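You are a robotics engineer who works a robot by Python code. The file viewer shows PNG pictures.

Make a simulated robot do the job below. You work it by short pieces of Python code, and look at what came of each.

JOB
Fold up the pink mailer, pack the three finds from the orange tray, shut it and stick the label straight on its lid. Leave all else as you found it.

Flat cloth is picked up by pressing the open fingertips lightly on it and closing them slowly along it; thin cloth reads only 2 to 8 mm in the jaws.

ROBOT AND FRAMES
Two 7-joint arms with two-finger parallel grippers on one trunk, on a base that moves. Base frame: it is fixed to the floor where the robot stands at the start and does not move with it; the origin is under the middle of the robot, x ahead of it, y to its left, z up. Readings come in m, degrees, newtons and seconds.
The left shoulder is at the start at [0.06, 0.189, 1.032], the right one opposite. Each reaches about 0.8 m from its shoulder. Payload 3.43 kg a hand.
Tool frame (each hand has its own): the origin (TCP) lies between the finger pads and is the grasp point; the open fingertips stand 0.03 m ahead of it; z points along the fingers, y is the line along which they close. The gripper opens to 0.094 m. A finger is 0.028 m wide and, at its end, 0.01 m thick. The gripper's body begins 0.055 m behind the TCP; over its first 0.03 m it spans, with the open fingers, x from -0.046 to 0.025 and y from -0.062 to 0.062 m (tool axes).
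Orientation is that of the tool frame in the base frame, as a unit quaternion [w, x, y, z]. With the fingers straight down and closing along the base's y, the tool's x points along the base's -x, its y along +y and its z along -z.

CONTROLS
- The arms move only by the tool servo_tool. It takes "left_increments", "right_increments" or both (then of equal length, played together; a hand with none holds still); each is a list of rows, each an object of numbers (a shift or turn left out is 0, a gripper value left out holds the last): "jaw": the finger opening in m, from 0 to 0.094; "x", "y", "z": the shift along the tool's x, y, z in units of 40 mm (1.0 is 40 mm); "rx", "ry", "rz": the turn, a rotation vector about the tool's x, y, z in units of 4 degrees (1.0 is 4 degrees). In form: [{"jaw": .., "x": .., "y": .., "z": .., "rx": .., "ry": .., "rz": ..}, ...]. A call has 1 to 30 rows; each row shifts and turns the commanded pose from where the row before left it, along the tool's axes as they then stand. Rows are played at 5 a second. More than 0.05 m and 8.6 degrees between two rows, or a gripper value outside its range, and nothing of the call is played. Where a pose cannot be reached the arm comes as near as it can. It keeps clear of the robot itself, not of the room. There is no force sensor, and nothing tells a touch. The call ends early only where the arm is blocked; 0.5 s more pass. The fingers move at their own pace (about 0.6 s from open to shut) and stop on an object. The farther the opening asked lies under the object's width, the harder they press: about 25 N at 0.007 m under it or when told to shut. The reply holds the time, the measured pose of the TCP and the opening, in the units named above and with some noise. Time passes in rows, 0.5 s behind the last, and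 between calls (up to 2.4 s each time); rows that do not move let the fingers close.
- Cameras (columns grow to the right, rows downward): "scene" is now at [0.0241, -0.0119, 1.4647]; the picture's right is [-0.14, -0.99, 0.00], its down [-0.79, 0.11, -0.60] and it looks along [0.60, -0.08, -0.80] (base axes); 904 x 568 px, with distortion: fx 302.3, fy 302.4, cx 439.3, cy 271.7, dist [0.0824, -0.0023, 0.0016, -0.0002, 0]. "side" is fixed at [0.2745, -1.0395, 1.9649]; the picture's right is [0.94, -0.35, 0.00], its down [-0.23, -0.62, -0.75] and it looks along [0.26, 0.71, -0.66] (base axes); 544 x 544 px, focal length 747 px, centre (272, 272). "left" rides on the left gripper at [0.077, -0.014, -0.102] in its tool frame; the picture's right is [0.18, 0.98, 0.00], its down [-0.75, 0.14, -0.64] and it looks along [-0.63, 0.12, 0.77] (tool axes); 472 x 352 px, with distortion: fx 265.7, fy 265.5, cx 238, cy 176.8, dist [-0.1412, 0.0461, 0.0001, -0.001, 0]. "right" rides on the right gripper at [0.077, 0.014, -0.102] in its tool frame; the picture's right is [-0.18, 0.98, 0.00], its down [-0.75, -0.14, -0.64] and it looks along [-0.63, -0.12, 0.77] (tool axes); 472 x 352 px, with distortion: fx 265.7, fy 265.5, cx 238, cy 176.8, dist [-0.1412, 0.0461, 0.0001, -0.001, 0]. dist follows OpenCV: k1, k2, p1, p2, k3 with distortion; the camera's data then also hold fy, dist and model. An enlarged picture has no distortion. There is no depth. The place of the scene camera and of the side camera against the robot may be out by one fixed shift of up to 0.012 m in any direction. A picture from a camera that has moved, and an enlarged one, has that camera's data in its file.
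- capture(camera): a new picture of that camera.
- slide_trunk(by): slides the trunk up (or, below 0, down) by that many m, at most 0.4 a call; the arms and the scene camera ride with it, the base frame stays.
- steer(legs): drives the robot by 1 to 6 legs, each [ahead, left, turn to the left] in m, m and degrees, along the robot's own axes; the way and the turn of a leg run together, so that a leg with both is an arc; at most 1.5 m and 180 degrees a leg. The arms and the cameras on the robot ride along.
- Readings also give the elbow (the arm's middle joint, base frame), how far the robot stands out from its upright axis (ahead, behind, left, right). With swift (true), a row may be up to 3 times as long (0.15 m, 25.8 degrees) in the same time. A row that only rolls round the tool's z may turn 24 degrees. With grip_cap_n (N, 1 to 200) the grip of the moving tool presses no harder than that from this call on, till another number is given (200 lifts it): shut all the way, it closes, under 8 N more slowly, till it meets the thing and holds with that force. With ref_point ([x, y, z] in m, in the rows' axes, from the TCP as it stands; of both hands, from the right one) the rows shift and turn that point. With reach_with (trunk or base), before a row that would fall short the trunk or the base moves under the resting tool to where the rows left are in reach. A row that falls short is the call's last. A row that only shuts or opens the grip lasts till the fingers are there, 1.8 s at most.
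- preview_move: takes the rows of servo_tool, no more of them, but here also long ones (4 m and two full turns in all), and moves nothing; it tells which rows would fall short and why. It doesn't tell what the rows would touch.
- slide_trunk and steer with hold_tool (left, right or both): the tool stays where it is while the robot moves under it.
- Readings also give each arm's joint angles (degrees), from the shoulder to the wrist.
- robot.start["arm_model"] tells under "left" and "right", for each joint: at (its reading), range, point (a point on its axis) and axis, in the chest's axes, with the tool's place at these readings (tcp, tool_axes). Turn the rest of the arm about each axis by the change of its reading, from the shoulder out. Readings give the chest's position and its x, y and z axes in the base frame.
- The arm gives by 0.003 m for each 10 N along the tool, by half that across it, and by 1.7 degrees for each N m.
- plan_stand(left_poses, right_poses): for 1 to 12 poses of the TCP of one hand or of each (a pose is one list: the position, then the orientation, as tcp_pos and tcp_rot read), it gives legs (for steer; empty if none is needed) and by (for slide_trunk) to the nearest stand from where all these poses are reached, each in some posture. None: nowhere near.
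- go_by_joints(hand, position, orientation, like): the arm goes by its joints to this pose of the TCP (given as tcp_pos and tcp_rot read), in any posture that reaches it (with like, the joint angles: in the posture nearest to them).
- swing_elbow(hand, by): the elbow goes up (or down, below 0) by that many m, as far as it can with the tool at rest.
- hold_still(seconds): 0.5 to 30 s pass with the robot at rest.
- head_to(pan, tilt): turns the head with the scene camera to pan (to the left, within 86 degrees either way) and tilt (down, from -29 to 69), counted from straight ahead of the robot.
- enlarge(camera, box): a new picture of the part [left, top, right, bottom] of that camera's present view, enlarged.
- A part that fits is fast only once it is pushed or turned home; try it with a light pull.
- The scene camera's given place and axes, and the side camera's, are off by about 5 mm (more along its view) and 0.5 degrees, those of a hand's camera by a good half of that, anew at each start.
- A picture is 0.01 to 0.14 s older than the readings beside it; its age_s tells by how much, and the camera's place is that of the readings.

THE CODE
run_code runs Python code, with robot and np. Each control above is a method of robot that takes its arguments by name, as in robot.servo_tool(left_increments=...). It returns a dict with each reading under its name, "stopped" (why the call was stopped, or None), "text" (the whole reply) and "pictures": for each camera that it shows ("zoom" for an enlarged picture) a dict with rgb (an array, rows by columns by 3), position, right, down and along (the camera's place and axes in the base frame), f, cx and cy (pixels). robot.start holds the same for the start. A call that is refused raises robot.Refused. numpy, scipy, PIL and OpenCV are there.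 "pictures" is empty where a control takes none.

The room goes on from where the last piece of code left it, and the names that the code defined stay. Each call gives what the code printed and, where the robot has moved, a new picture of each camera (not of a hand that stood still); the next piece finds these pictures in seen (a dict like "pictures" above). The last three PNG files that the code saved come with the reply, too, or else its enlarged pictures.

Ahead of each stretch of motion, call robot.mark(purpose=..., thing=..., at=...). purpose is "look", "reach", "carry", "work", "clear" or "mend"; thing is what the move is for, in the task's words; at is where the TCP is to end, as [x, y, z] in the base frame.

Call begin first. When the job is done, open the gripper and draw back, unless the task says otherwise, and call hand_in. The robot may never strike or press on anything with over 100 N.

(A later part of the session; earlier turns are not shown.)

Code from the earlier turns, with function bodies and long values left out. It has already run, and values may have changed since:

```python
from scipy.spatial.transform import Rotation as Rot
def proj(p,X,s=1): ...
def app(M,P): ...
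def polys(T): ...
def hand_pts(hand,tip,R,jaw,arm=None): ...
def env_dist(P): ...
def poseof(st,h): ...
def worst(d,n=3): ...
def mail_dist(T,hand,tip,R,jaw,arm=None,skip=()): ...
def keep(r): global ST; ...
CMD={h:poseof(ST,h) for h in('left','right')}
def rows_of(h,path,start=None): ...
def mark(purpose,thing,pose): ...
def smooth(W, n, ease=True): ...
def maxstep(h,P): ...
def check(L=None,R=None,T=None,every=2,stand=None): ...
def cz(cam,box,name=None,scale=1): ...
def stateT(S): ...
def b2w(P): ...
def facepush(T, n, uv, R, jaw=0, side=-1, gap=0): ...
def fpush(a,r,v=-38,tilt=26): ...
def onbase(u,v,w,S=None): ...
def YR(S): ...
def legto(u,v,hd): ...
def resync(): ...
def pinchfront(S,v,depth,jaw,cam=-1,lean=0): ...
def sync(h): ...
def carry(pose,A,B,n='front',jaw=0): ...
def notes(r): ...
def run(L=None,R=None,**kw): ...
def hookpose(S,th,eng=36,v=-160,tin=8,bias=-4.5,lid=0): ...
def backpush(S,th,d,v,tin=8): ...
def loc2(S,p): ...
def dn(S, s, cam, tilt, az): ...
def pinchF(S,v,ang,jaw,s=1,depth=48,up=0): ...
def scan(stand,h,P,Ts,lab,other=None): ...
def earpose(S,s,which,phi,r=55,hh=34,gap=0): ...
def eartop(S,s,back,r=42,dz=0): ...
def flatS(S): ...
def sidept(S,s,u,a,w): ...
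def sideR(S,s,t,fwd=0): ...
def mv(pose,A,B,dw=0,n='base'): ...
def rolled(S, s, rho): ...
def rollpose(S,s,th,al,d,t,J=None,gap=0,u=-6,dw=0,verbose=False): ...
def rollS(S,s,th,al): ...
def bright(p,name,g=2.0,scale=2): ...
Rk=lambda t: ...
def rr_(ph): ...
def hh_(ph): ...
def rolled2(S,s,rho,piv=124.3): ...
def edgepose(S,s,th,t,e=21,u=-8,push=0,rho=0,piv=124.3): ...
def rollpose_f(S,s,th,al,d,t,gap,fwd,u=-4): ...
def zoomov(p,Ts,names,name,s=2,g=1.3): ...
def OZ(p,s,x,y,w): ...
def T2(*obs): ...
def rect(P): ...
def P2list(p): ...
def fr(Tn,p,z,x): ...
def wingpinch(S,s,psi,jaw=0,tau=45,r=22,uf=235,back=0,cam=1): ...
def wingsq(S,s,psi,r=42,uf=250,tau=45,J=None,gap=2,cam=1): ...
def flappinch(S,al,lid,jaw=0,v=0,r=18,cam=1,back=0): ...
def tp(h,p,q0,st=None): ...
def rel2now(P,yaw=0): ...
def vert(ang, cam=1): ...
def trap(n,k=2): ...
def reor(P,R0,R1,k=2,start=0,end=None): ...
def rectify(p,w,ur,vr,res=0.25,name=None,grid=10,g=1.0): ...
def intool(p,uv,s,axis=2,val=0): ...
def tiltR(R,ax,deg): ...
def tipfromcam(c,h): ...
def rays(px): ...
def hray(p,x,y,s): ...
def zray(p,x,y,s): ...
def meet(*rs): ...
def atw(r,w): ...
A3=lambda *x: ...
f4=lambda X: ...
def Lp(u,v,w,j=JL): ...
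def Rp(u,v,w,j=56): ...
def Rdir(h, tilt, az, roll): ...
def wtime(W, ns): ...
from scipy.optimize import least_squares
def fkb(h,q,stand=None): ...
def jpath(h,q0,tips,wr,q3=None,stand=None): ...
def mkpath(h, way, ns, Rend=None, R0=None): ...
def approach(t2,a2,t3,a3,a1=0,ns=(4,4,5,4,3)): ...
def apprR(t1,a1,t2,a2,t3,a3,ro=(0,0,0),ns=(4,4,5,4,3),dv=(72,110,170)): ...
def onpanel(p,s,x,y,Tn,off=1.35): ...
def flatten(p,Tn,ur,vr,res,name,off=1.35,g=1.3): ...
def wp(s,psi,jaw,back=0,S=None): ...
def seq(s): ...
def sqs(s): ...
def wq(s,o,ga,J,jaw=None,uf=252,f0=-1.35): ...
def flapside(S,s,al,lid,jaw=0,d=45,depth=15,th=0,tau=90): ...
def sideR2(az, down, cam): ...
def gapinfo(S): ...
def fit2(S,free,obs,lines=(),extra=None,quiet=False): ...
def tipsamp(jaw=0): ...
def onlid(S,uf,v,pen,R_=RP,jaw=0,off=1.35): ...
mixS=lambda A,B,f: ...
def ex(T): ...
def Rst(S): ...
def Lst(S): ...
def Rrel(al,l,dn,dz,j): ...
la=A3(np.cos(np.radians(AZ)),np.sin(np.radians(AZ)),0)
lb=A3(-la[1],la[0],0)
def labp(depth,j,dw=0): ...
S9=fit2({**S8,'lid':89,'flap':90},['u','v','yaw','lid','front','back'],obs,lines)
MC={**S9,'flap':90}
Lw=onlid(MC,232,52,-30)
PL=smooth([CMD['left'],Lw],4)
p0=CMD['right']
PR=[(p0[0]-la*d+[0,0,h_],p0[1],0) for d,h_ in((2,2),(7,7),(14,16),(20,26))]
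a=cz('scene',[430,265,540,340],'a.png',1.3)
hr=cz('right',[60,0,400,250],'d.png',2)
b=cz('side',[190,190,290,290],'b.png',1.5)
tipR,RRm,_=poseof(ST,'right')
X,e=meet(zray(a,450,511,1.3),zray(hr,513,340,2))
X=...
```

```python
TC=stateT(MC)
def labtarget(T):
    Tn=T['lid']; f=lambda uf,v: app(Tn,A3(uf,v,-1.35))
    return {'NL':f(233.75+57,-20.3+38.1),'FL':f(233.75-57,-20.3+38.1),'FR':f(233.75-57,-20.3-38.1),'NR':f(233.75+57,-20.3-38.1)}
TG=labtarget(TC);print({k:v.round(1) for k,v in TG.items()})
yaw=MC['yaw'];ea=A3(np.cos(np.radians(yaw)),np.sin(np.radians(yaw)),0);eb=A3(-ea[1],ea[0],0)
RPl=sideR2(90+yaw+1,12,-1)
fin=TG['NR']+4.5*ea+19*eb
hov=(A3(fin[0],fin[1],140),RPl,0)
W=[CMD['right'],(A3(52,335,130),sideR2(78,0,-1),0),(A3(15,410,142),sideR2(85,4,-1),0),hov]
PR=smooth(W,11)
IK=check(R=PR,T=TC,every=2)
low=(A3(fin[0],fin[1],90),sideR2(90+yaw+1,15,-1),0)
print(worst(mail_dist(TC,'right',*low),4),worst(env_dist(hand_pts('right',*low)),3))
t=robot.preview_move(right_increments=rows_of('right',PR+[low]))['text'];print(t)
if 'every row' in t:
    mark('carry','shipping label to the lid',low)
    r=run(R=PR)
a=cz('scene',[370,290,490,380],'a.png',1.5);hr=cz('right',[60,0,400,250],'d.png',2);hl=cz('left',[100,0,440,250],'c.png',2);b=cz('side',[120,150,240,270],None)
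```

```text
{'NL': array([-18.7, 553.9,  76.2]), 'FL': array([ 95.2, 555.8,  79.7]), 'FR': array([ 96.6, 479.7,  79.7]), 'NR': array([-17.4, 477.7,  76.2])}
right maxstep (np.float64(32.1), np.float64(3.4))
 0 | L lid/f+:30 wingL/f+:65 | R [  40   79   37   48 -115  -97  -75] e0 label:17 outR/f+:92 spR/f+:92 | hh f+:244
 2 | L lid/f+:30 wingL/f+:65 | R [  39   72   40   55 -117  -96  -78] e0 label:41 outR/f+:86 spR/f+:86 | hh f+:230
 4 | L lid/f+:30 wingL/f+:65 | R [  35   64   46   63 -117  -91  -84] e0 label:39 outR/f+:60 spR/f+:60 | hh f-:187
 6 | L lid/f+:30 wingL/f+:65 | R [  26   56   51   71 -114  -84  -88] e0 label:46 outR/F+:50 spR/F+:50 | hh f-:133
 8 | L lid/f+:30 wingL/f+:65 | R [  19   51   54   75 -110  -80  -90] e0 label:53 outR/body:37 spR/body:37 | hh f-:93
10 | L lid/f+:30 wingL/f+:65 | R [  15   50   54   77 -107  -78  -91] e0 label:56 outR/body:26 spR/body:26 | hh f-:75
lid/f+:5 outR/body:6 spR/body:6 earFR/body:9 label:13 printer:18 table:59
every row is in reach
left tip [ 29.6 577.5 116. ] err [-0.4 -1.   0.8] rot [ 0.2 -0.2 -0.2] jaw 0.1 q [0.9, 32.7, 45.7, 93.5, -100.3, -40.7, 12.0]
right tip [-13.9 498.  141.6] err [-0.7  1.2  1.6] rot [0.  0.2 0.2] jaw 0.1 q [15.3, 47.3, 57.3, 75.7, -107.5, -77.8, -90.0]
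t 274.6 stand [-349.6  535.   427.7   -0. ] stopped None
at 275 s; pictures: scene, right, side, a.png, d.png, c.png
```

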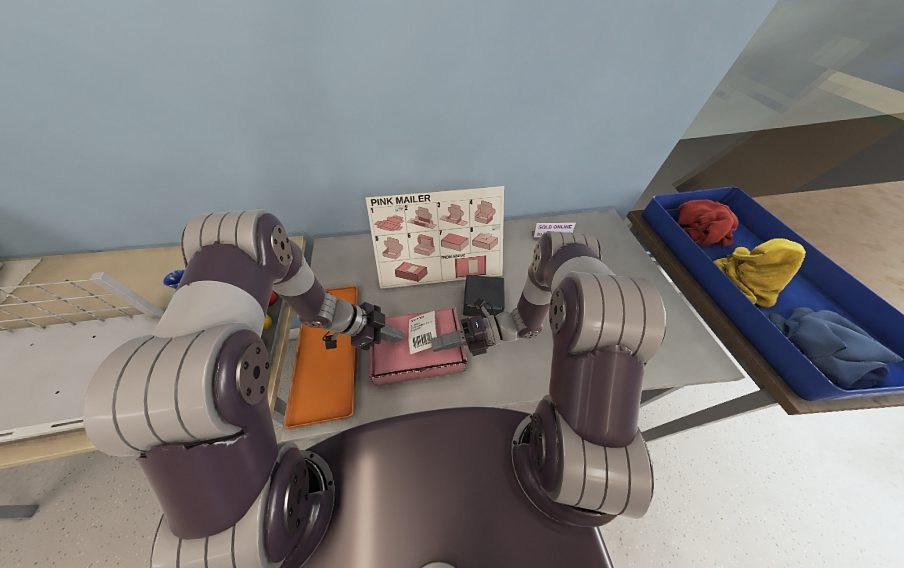

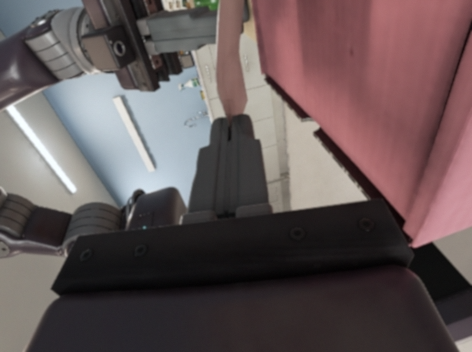

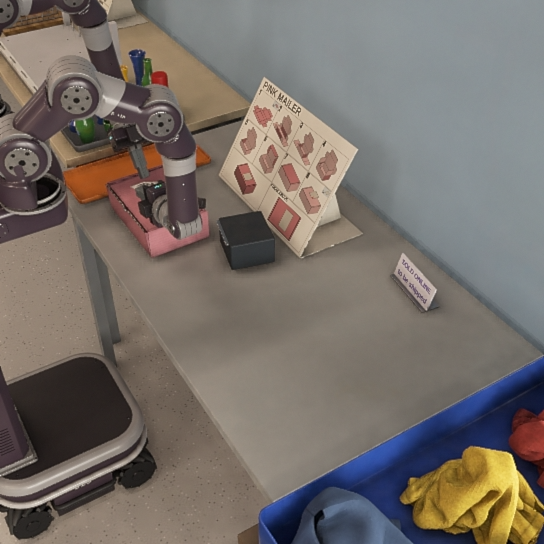

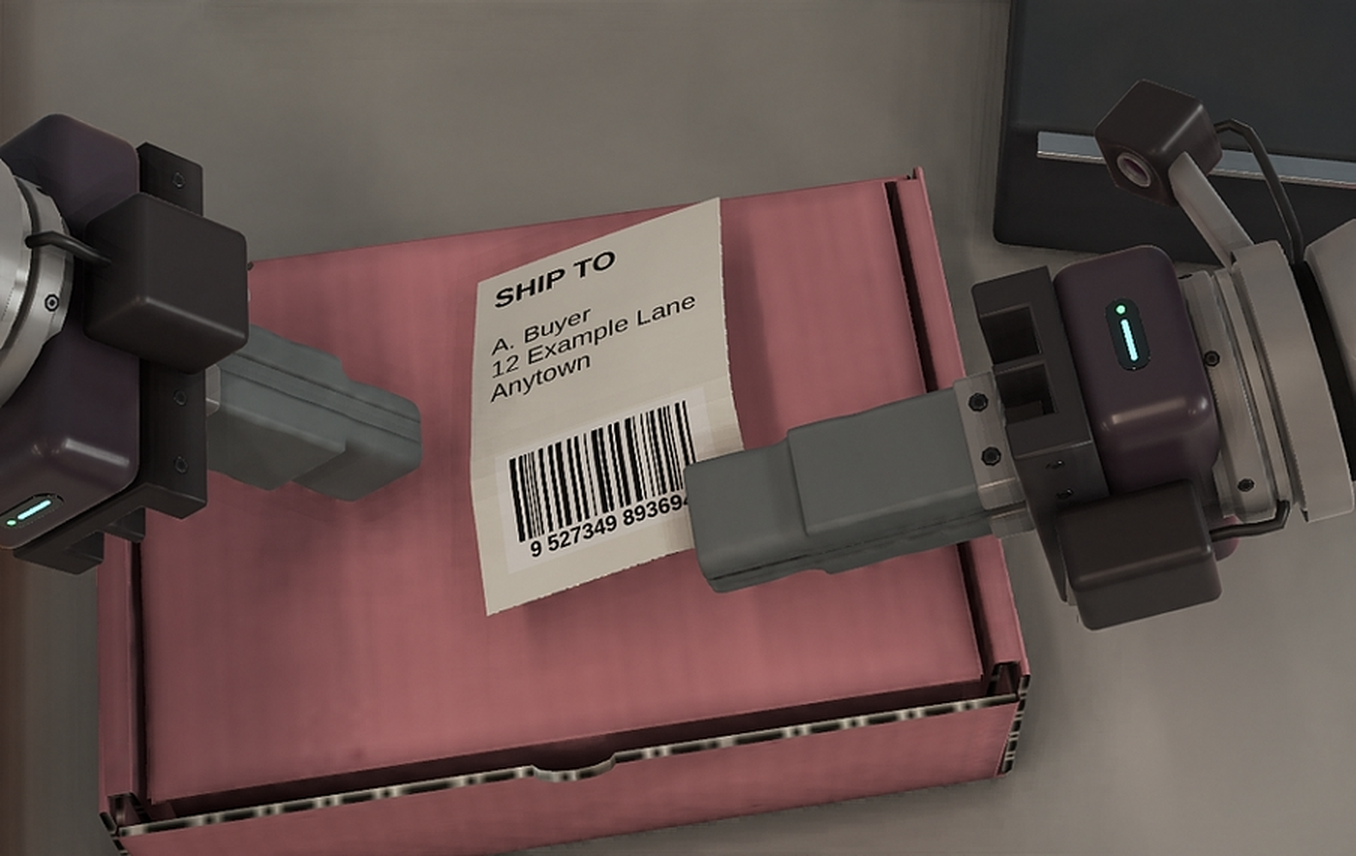

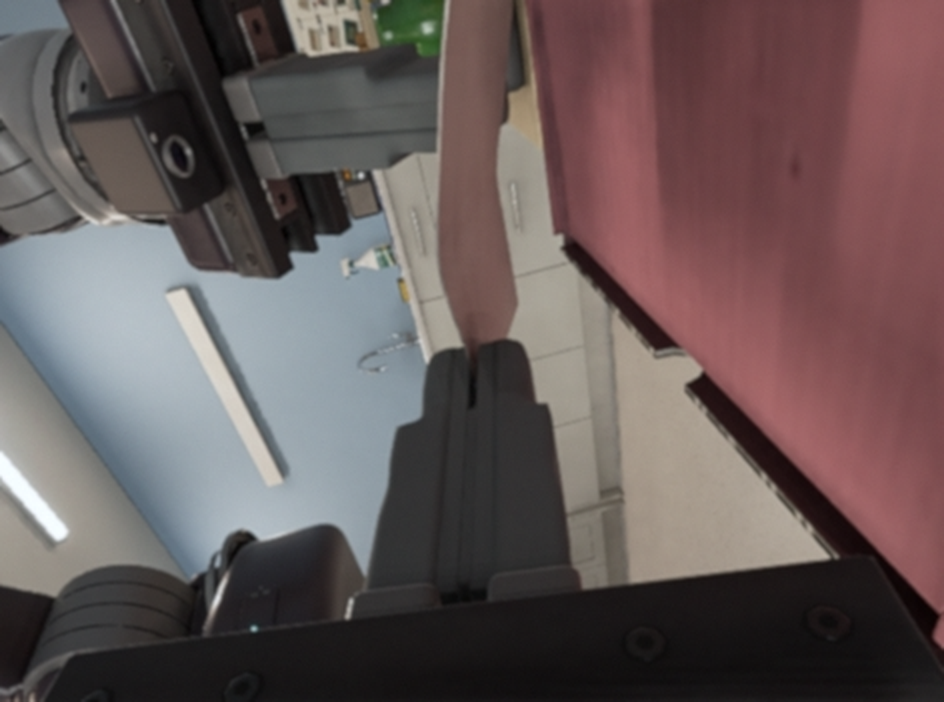

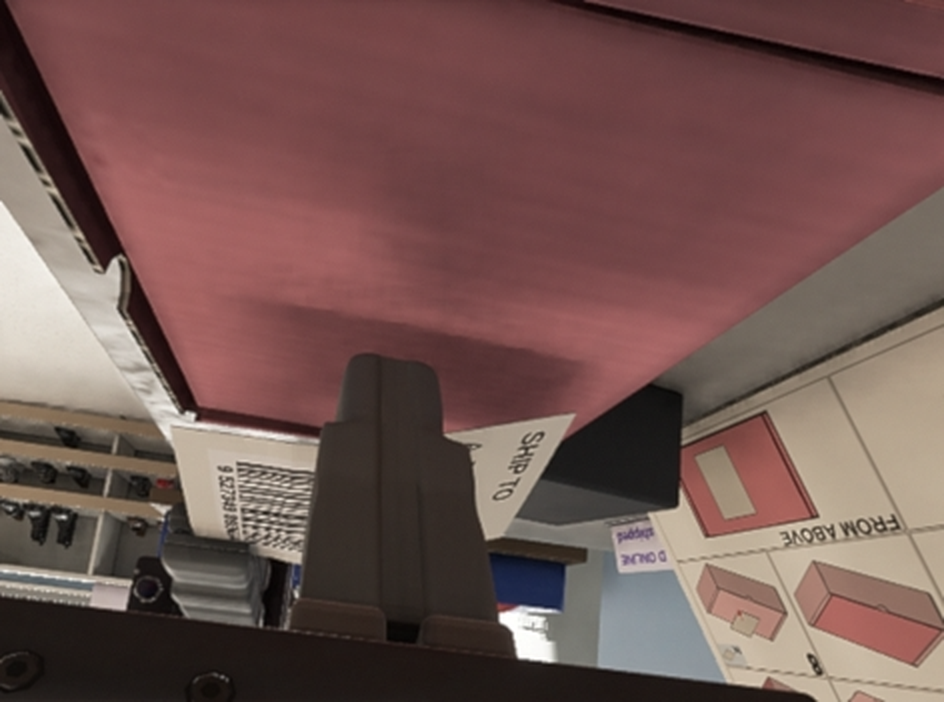

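```python
tipR,RRm,_=poseof(ST,'right');HC={}
for k,(p,q) in {'FL':((478,281),(575,414)),'FR':((720,198),(502,536)),'NL':((486,615),(171,426)),'S':((497,298),(533,432)),'nine':((535,549),(224,468))}.items():
    X,e=meet(zray(a,*p,1.5),zray(hl,*q,2));HC[k]=X;print(k,X,e,'tool',((X-tipR)@RRm).round(1),'vs target',(X-TG[k]).round(1) if k in TG else '')
print(np.linalg.norm(HC['FL']-HC['FR']),np.linalg.norm(HC['FL']-HC['NL']))
# lid edges from the scene zoom
def lidpt(p,s,x,y): 
    o,d=zray(p,x,y,s);Tn=TC['lid'];Ti=np.linalg.inv(Tn);o=app(Ti,o);d=Ti[:3,:3]@d
    return (o+d*(-1.35-o[2])/d[2]).round(1)
for nm,pts in {'right':[(884,183),(920,380),(958,560),(980,678)],'left':[(141,560),(146,800)],'back':[(270,261),(600,215),(880,182)],'front':[(200,798),(560,742),(940,685)]}.items(): print(nm,[lidpt(a,1.5,*p)[:2].tolist() for p in pts])
# the label's edges where they leave the fingers
def ontool(p,s,x,y):
    o,d=zray(p,x,y,s);o=(o-tipR)@RRm;d=d@RRm;return (o+d*(-o[1]/d[1])).round(1)
print([ontool(a,1.5,*p) for p in((744,445),(731,378),(690,549),(620,567))])
```

```text
FL [ 88.9 548.7 100. ] [0.3, 0.3] tool [104.8  30.6  54.2] vs target [-6.3 -7.1 20.3]
FR [ 92.  477.8 126.9] [0.9, 0.9] tool [105.1  19.  -20.8] vs target [-4.6 -1.9 47.2]
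NL [-21.  553.2 121.9] [0.2, 0.2] tool [-4.9  7.7 58.3] vs target [-2.3 -0.7 45.7]
S [ 79.1 543.5 105.7] [0.2, 0.2] tool [94.8 26.  48.3] vs target 
nine [ -7.6 538.9 128.1] [0.1, 0.1] tool [ 7.9  4.7 42.5] vs target 
75.89486148613756 112.15110342747414
right [[157.9, -113.6], [223.2, -112.5], [278.4, -113.1], [312.2, -112.6]]
left [[244.1, 112.3], [311.2, 113.0]]
back [[156.5, 71.7], [155.9, -27.1], [157.4, -112.4]]
front [[312.8, 98.8], [312.4, 2.5], [312.5, -101.5]]
[array([ 19.5,   0. , -17.3]), array([ 39.1,   0. , -17.2]), array([-4.8,  0. ,  1.4]), array([-4.8,  0. , 20.1])]
at 275 s; pictures: none, as the robot has not moved
```

```python
MC={**MC,'yaw':0.8};TC=stateT(MC);TG=labtarget(TC)
def aim(HC,tipm,Rm,dz,roll=None):
    # new commanded pose that puts the left edge (NL, FL) dz above its line
    Pn={k:(HC[k]-tipm)@Rm for k in('NL','FL')}
    def pose(x):
        R_=tiltR(Rm@Rot.from_rotvec([0,0,np.radians(x[4] if roll is None else roll)]).as_matrix(),(0,0,1),x[3]);return tipm+x[:3],R_
    def f(x):
        p,R_=pose(x);return np.r_[np.concatenate([p+R_@Pn[k]-TG[k]-[0,0,dz] for k in Pn]),1e-3*x[4]]
    s=least_squares(f,np.zeros(5));p,R_=pose(s.x);print('move',s.x.round(2),'res',s.fun.round(1))
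    c=CMD['right'];return (c[0]+(p-tipm),R_@Rm.T@c[1],0)
h1_=aim(HC,tipR,RRm,7)
print(h1_[0],worst(mail_dist(TC,'right',*h1_),3),worst(mail_dist(TC,'right',h1_[0]-[0,0,11],h1_[1],0),3))
PR=reor(smooth([CMD['right'],(h1_[0],CMD['right'][1],0)],6),CMD['right'][1],h1_[1],k=1,end=4)
t=robot.preview_move(right_increments=rows_of('right',PR))['text'];print(t,maxstep('right',PR))
mark('carry','shipping label to the lid',h1_)
r=run(R=PR)
a=cz('scene',[370,290,490,380],'a.png',1.5);hr=cz('right',[60,0,400,250],'d.png',2);hl=cz('left',[100,0,440,250],'c.png',2)
```

```text
move [  1.65   1.02 -37.81   0.3  -13.37] res [ 0.9  0.   0.  -0.9 -0.  -0.  -0. ]
[-11.5487 497.7726 102.1863] outR/body:6 spR/body:6 earFR/body:9 outR/body:4 spR/body:4 lid/f+:4
every row is in reach (np.float64(9.5), np.float64(4.5))
left tip [ 29.6 577.5 116. ] err [-0.4 -1.   0.8] rot [ 0.2 -0.2 -0.2] jaw 0.1 q [0.9, 32.7, 45.7, 93.5, -100.3, -40.7, 12.0]
right tip [-13.1 497.  102.1] err [-1.6 -0.7 -0.1] rot [0.  0.1 0.1] jaw 0.1 q [15.2, 55.7, 57.8, 66.4, -107.6, -78.1, -103.3]
t 276.1 stand [-349.5  535.   427.7   -0. ] stopped None
at 276 s; pictures: scene, right, side, a.png, d.png, c.png
```

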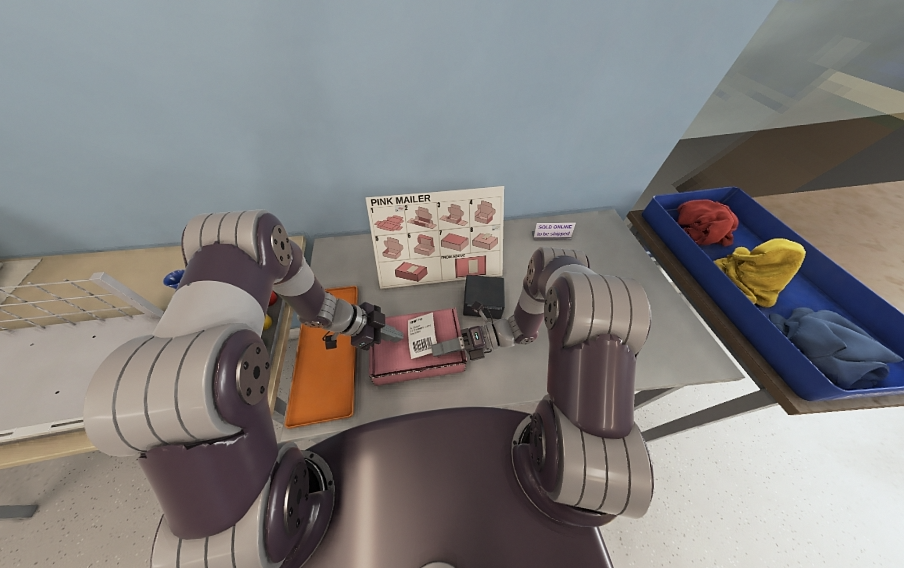

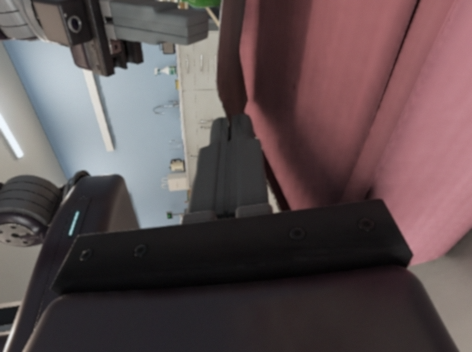

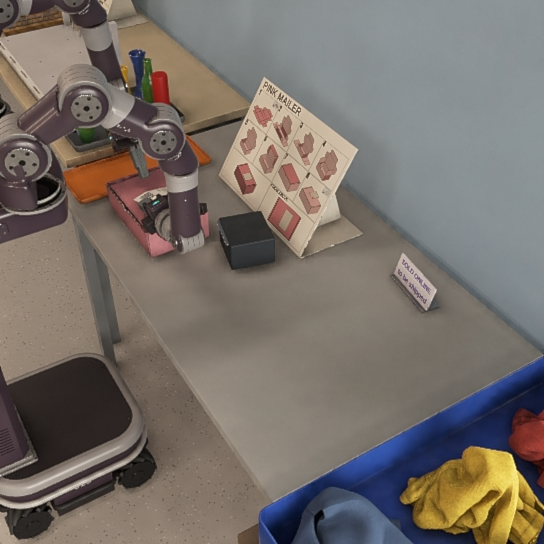

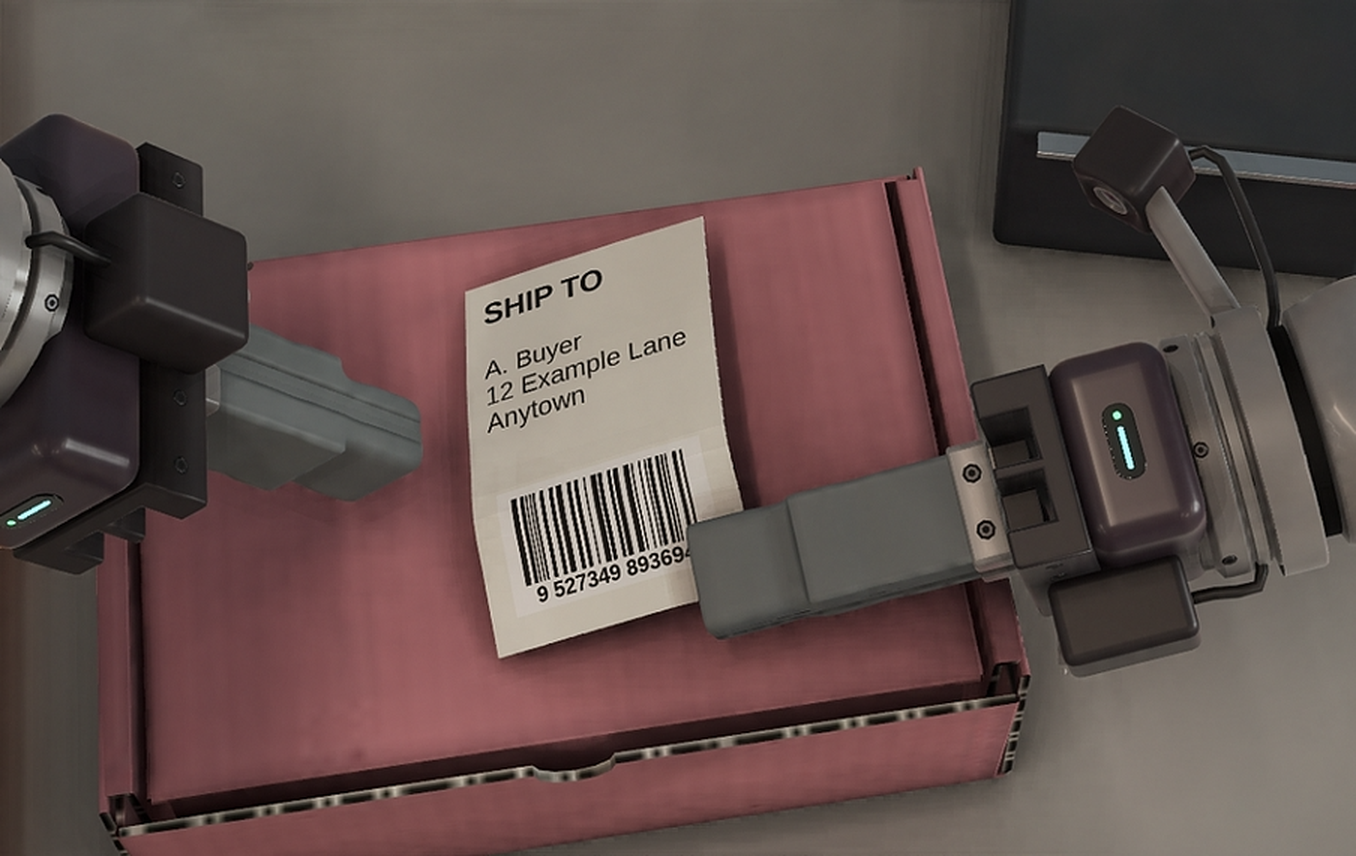

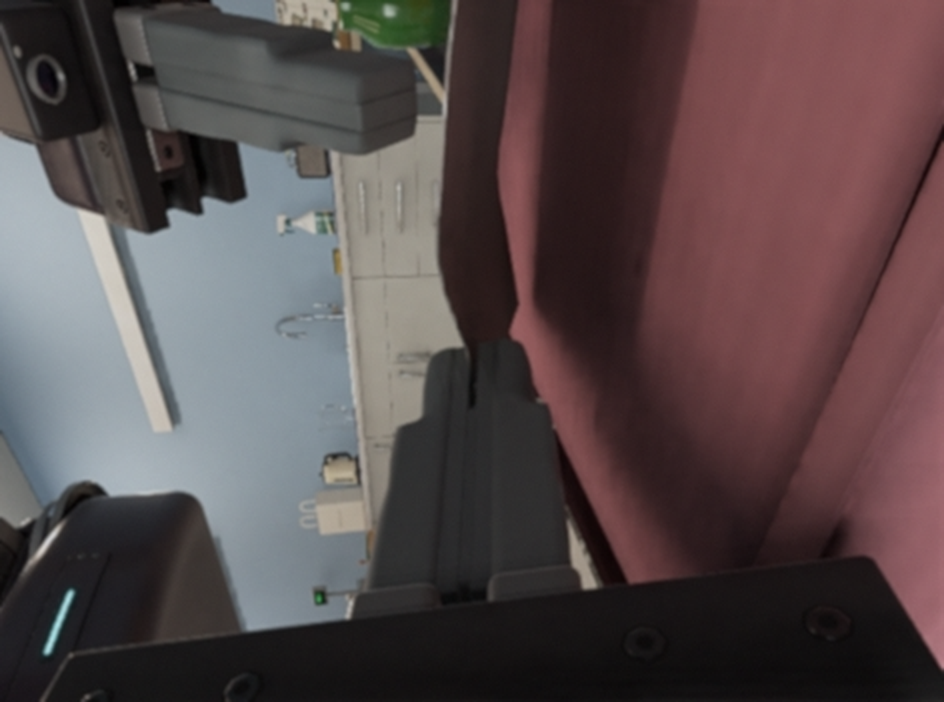

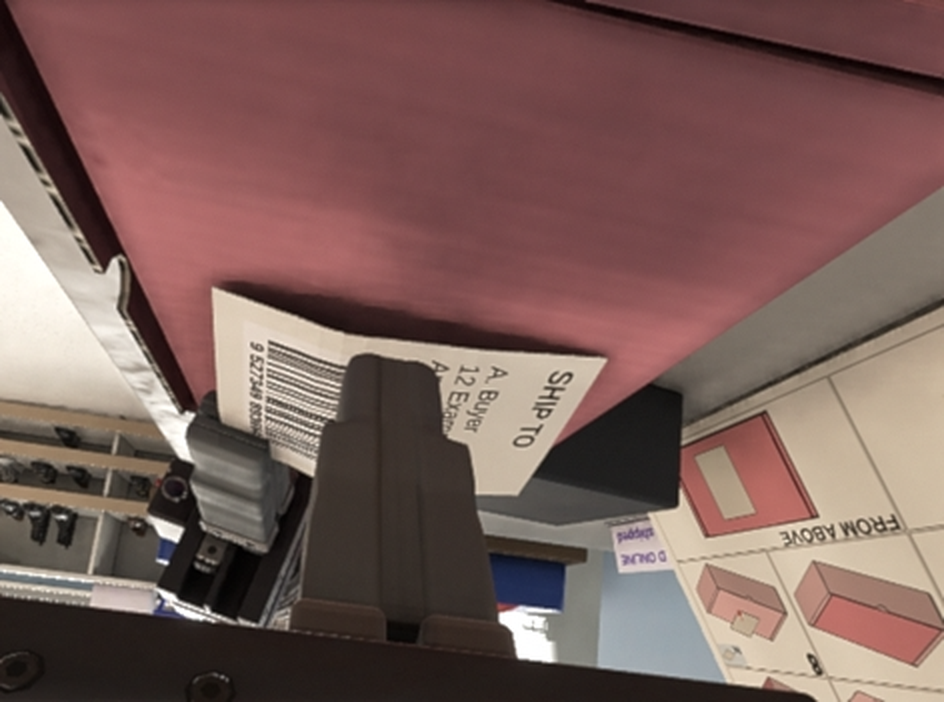

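```python
tipR,RRm,_=poseof(ST,'right');HC={}
for k,(p,q) in {'FL':((466,291),(607,358)),'FR':((703,216),(516,495)),'NL':((499,658),(212,287)),'S':((485,314),(559,371)),'nine':((542,594),(256,346))}.items():
    X,e=meet(zray(a,*p,1.5),zray(hl,*q,2));HC[k]=X;print(k,X,e,'tool',((X-tipR)@RRm).round(1),'vs target',(X-TG[k]).round(1) if k in TG else '')
d=HC['FL']-HC['NL'];print(np.degrees(np.arctan2(d[1],d[0])))
```

```text
FL [ 95.6 553.1  83.2] [0.4, 0.4] tool [106.3  33.1  54.2] vs target [ 0.3 -2.6  3.5]
FR [ 95.3 482.4 111.3] [0.5, 0.5] tool [106.   19.8 -20.7] vs target [-1.1  2.9 31.6]
NL [-16.9 552.4  81.7] [0.1, 0.1] tool [-3.3  8.  58.5] vs target [ 1.7 -1.7  5.5]
S [ 84.2 547.9  87.5] [0.3, 0.3] tool [95.7 27.3 48.7] vs target 
nine [ -4.3 539.   91. ] [0.1, 0.1] tool [ 9.8  4.7 42.9] vs target 
0.35650247178426675
at 276 s; pictures: none, as the robot has not moved
```

```python
c=CMD['right'];Rn_=tiltR(c[1],(0,0,1),0.45)
PR=[(c[0]+[-0.7,1.5,-1.5],Rn_,0),(c[0]+[-0.7,1.5,-5.5],Rn_,0),(c[0]+[-0.7,1.0,-9.5],Rn_,0)]
PR+=[PR[-1]]*4
PL=[CMD['left'],onlid(MC,233,36,-27),onlid(MC,233,18,-20),onlid(MC,233,9,-11),onlid(MC,233,8,-4),onlid(MC,233,8,1),onlid(MC,233,8,2.5)]
IK=check(L=PL,R=PR,T=TC,every=3)
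mark('work','stick the label on the lid',PL[-1])
r=run(L=PL,R=PR)
a=cz('scene',[370,290,490,380],'a.png',1.5);hr=cz('right',[60,0,400,250],'d.png',2);hl=cz('left',[60,0,440,280],'c.png',2)
```

```text
left maxstep (np.float64(19.3), np.float64(0.0))
right maxstep (np.float64(4.0), np.float64(0.4))
 0 | L [   1   33   45   94 -100  -41   12] e0 table:106 lid/f+:30 wingL/f+:65 | R [  15   56   58   66 -108  -78 -103] e0 label:36 outR/body:4 spR/body:4 | hh f-:69
 3 | L [ -7  37  46  90 -91 -40  10] e0 table:87 lid/f+:11 spL/cam:54 | R [  15   58   58   63 -108  -78 -103] e0 label:29 outR/body:3 spR/body:3 | hh f-:31
 6 | L [ -7  40  46  89 -90 -40   9] e0 table:74 lid/f+:-2 spL/cam:43 | R [  15   58   59   63 -108  -78 -103] e0 label:29 outR/body:3 spR/body:3 | hh f-:31
left tip [ 29.3 534.4  91.8] err [-1.5 -0.1  9.2] rot [-0.6 -0.3 -0.4] jaw 0.1 q [-6.4, 37.3, 47.8, 88.2, -91.4, -40.4, 9.9]
right tip [-13.2 498.   93.2] err [-1.  -0.7  0.5] rot [ 0.   0.6 -0. ] jaw 0.2 q [14.9, 58.4, 56.9, 64.4, -107.7, -78.1, -102.5]
t 277.6 stand [-352.1  534.2  429.3   -0. ] stopped None
at 278 s; pictures: scene, right, left, side, a.png, d.png, c.png
```

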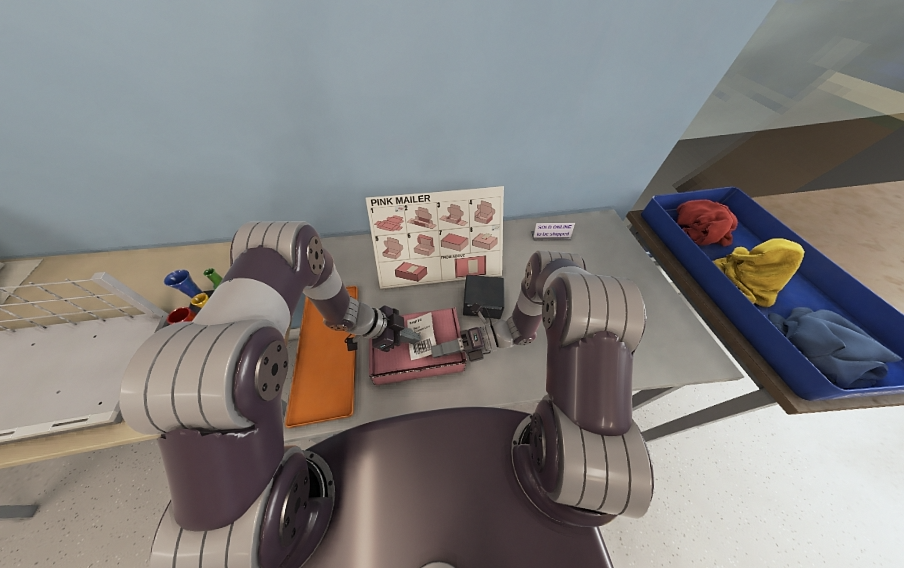

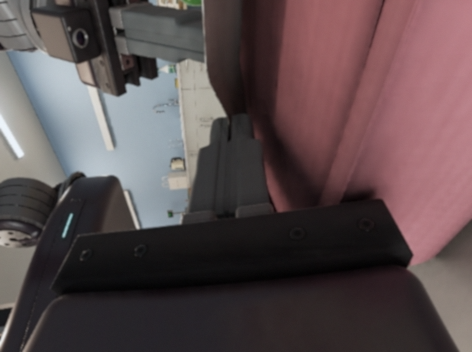

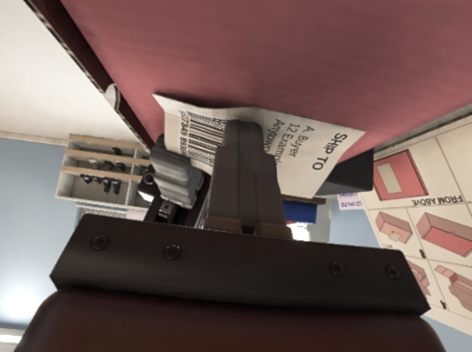

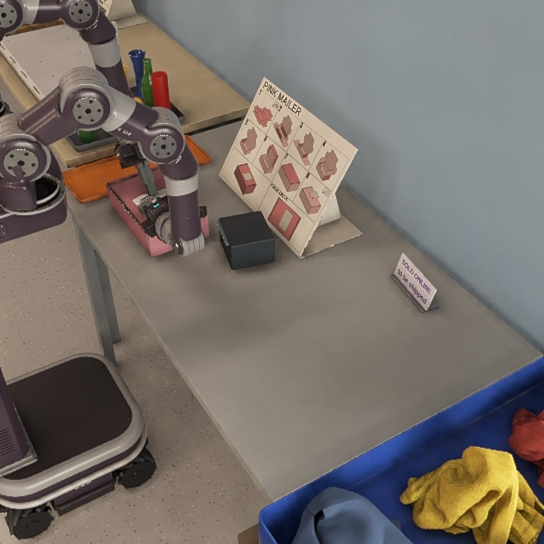

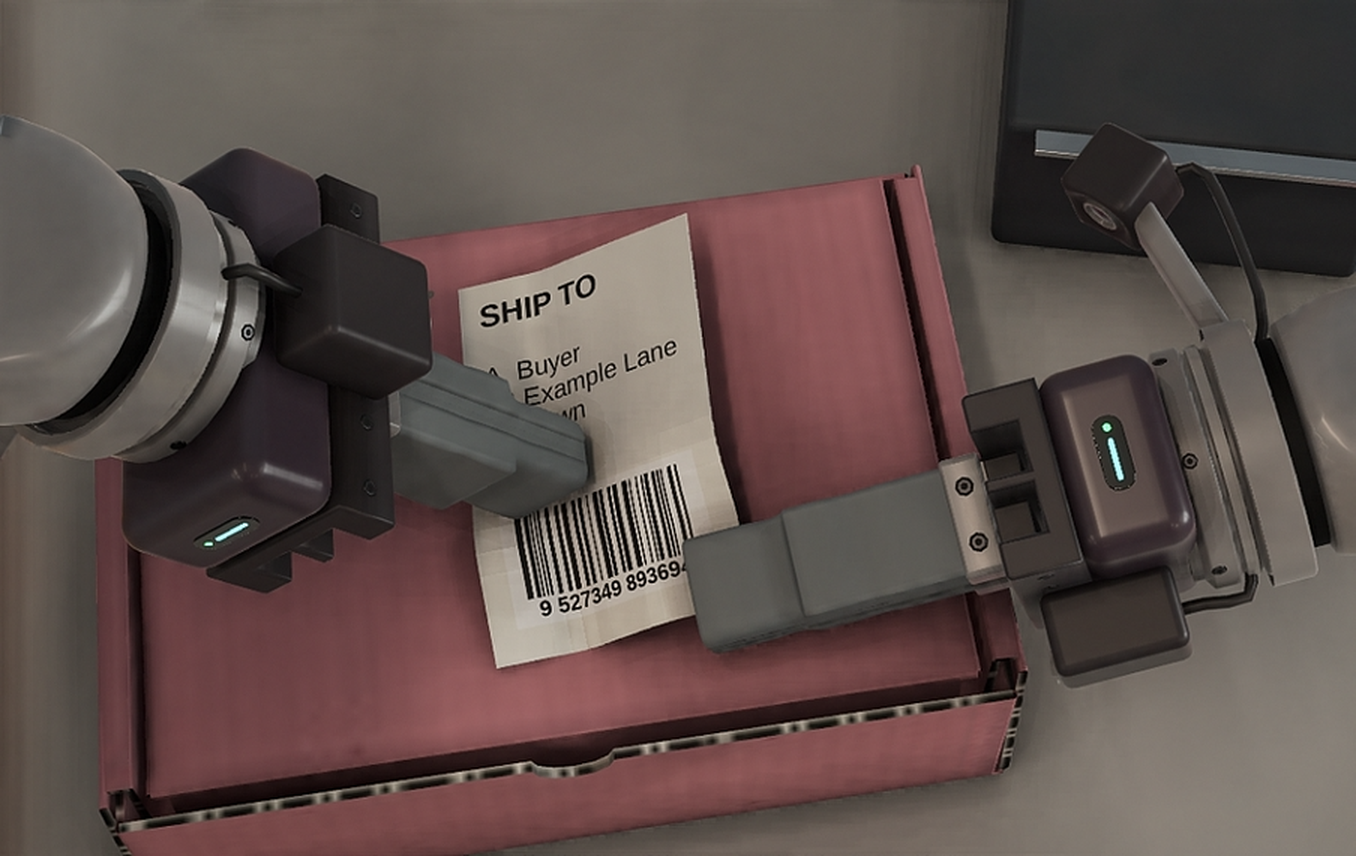

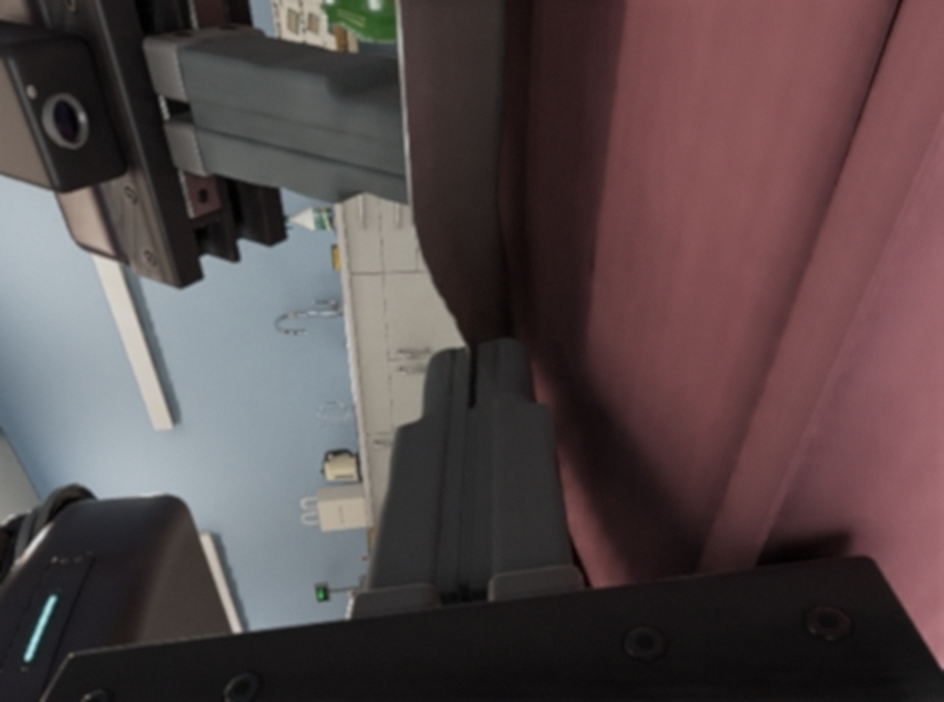

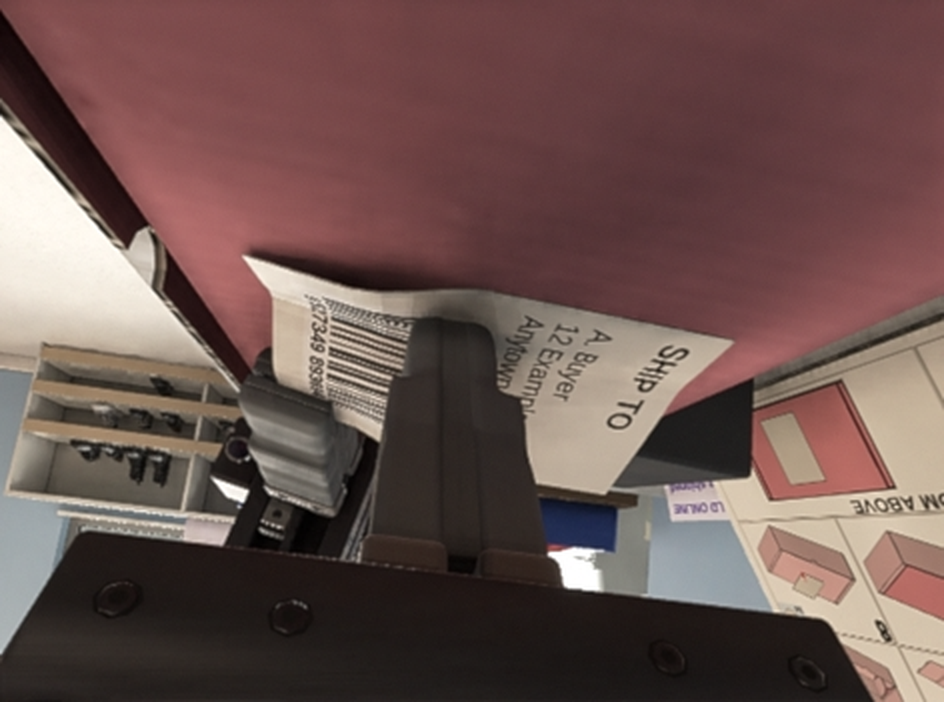

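```python
c=CMD['right'];zt_=c[1][:,2];up=-c[1][:,1] if c[1][2,1]<0 else c[1][:,1]
PR=[(c[0]+up*1.0,c[1],0),(c[0]+up*2.5,c[1],6),(c[0]+up*2.5-zt_*5,c[1],6),(c[0]+up*2.5-zt_*17,c[1],6),(c[0]+up*2.5-zt_*35,c[1],6),(c[0]+up*6-zt_*58,c[1],8)]
l=CMD['left'];PL=[(l[0]+[0,0,4],l[1],0)]*6
mark('clear','shipping label (right hand lets go)',PR[-1])
r=run(L=PL,R=PR)
a=cz('scene',[370,290,490,380],'a.png',1.5);hr=cz('right',[100,0,440,250],'d.png',2);hl=cz('left',[60,0,440,280],'c.png',2)
```

```text
left tip [ 30.2 534.9  87.8] err [-0.6  0.4  1.2] rot [ 0.  -0.1 -0.3] jaw 0.1 q [-6.6, 37.2, 47.9, 88.3, -91.2, -39.7, 9.9]
right tip [-12.5 442.6 110.6] err [-1.5 -0.6  0.2] rot [ 0. -0.  0.] jaw 8.1 q [24.7, 56.0, 55.1, 65.5, -118.0, -79.7, -100.3]
t 279.2 stand [-350.4  534.3  427.3    0. ] stopped None
at 279 s; pictures: scene, right, side, a.png, d.png, c.png
```

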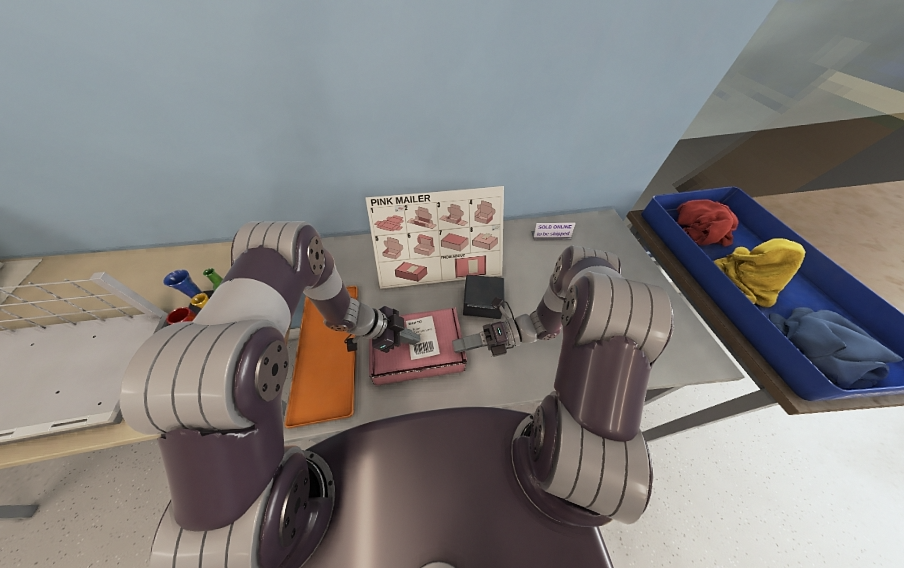

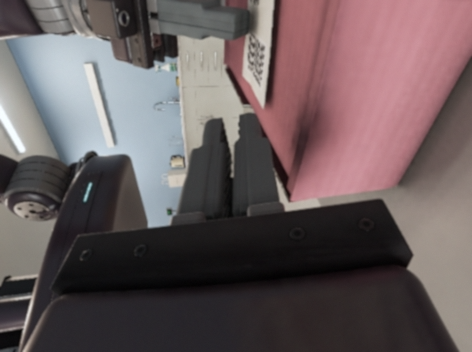

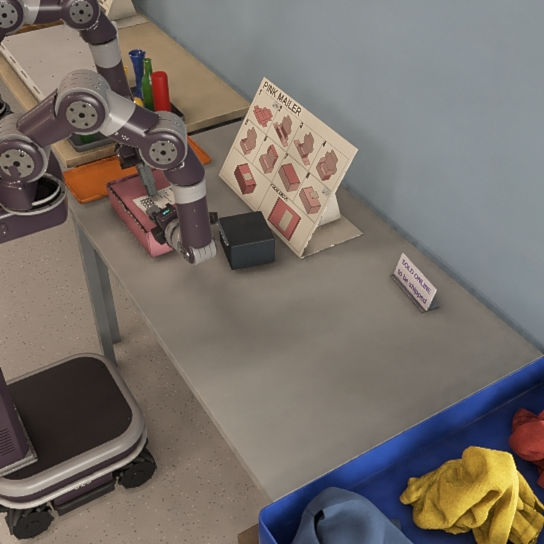

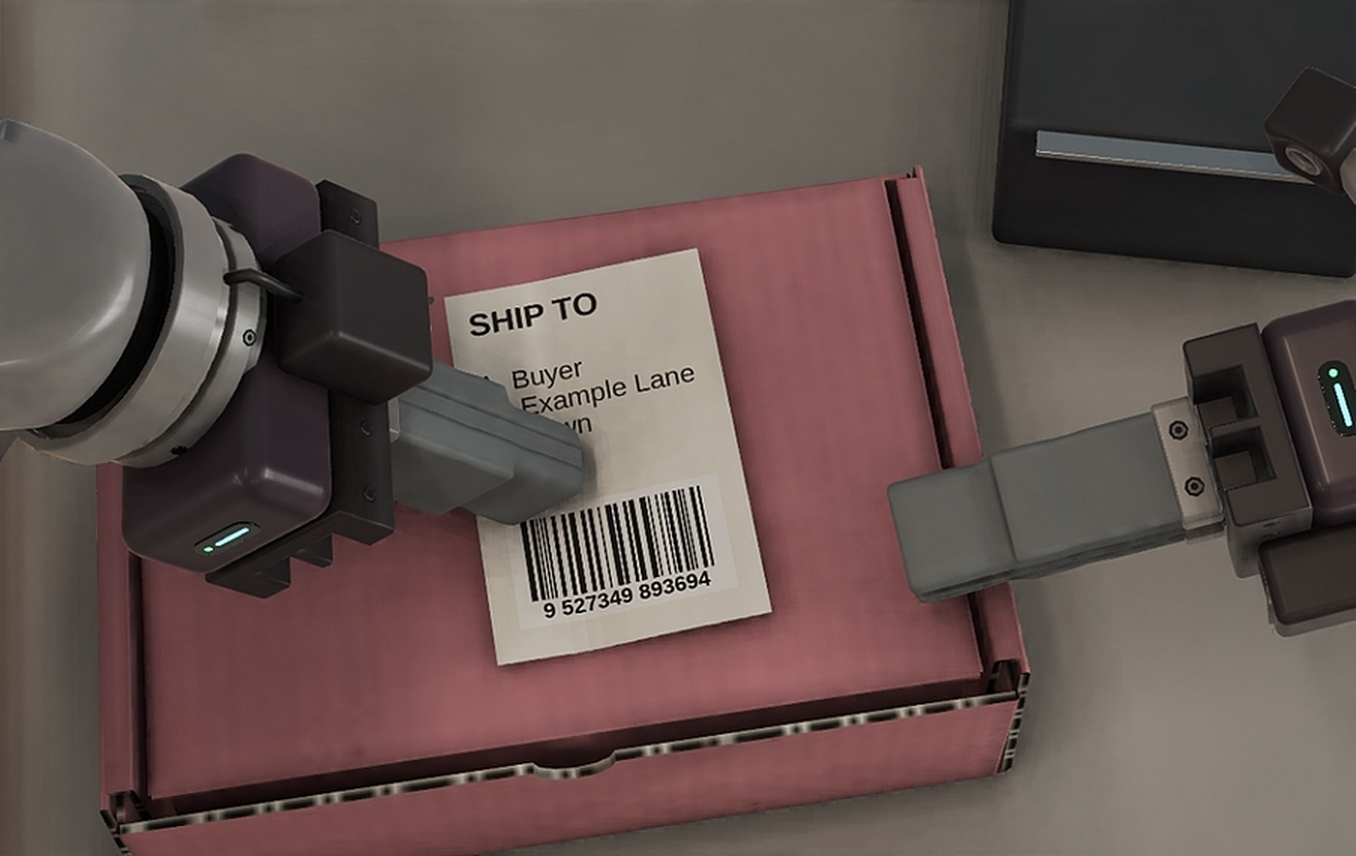

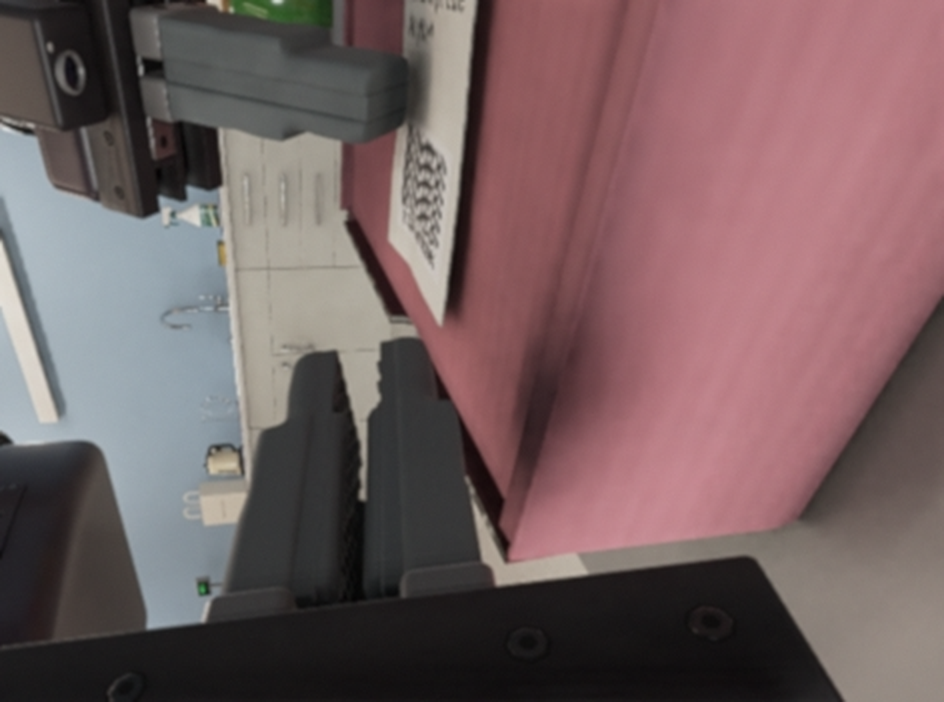

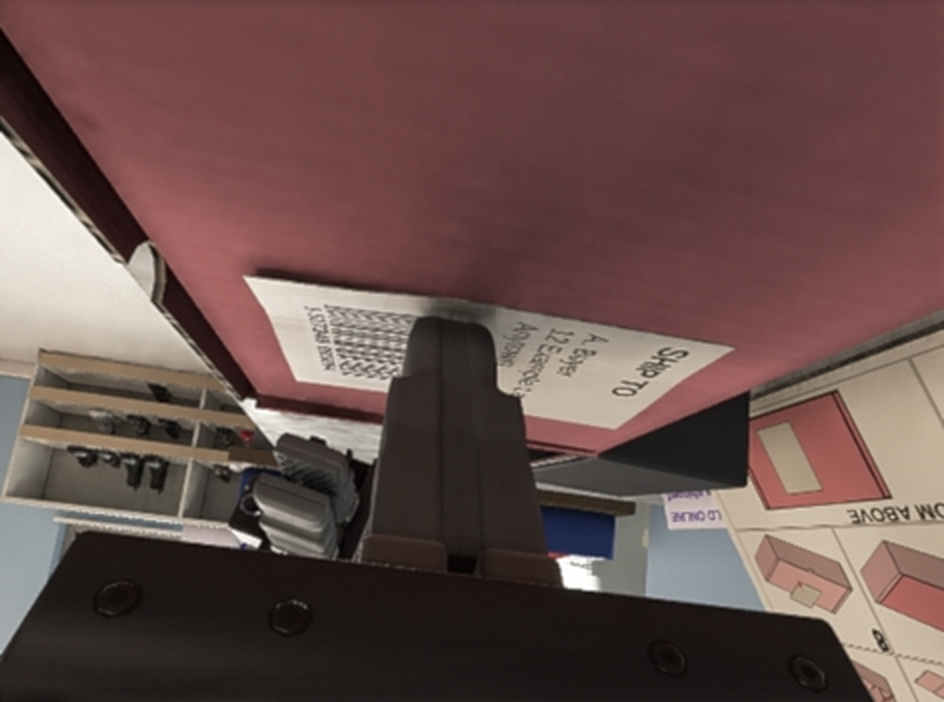

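```python
print(MC); print(TG)
print([lidpt(a,1.5,*p) for p in [(445,296),(696,249),(772,612),(498,665)]])
print(CMD)
```

```text
{'u': np.float64(38.13270033240233), 'v': np.float64(537.0518936187642), 'yaw': 0.8, 'pitch': 0, 'back': np.float64(91.33652995071604), 'w': np.float64(0.7200138763083145), 'lid': np.float64(90.45487489900485), 'front': np.float64(85.42414754210195), 'outR': 90, 'earFR': 90, 'earFL': 90, 'earBR': 90, 'wingR': 93, 'earBL': 89, 'wingL': 93, 'spR': 90.0, 'inR': 90.0, 'outL': 90, 'spL': 90.0, 'inL': 90.0, 'flap': 90}
{'NL': array([-18.6329, 554.061 ,  76.1516]), 'FL': array([ 95.3003, 555.6519,  79.7154]), 'FR': array([ 96.3642, 479.4593,  79.7154]), 'NR': array([-17.569 , 477.8684,  76.1516])}
[array([176.2,  21.2,  -1.4]), array([171.7, -54.2,  -1.4]), array([285.6, -59.9,  -1.4]), array([289.4,  16.4,  -1.4])]
{'left': (array([ 30.7982, 534.5068,  86.6003]), array([[ 0.    ,  1.    ,  0.    ],
       [ 0.766 ,  0.    , -0.6428],
       [-0.6428,  0.    , -0.766 ]]), 0), 'right': (array([-10.9745, 443.2301, 110.3895]), array([[ 0.9695,  0.2405, -0.0468],
       [ 0.0943, -0.1899,  0.9773],
       [ 0.2261, -0.9519, -0.2068]]), 8)}
at 279 s; pictures: none, as the robot has not moved
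```

```python
a=cz('scene',[350,270,510,400],'a.png',1.5)
print(a['rgb'].shape)
im=flatten(a,TC['lid'],(140,330),(-125,125),0.25,'fa.png',off=-1.35,g=1.0)
print(polys(TC)['lid'].round(1))
print(proj(seen['side'] if 'side' in seen else robot.start['pictures']['side'],b2w(polys(TC)['lid']),1))
```

```text
(571, 904, 3)
[[117.4 426.1  79. ]
 [-37.  424.   74.2]
 [-40.1 648.   74.2]
 [114.3 650.1  79. ]]
[[204.7725 209.8602]
 [148.0586 231.6357]
 [111.7591 186.3641]
 [165.4635 167.4641]]
at 279 s; pictures: a.png, fa.png
```

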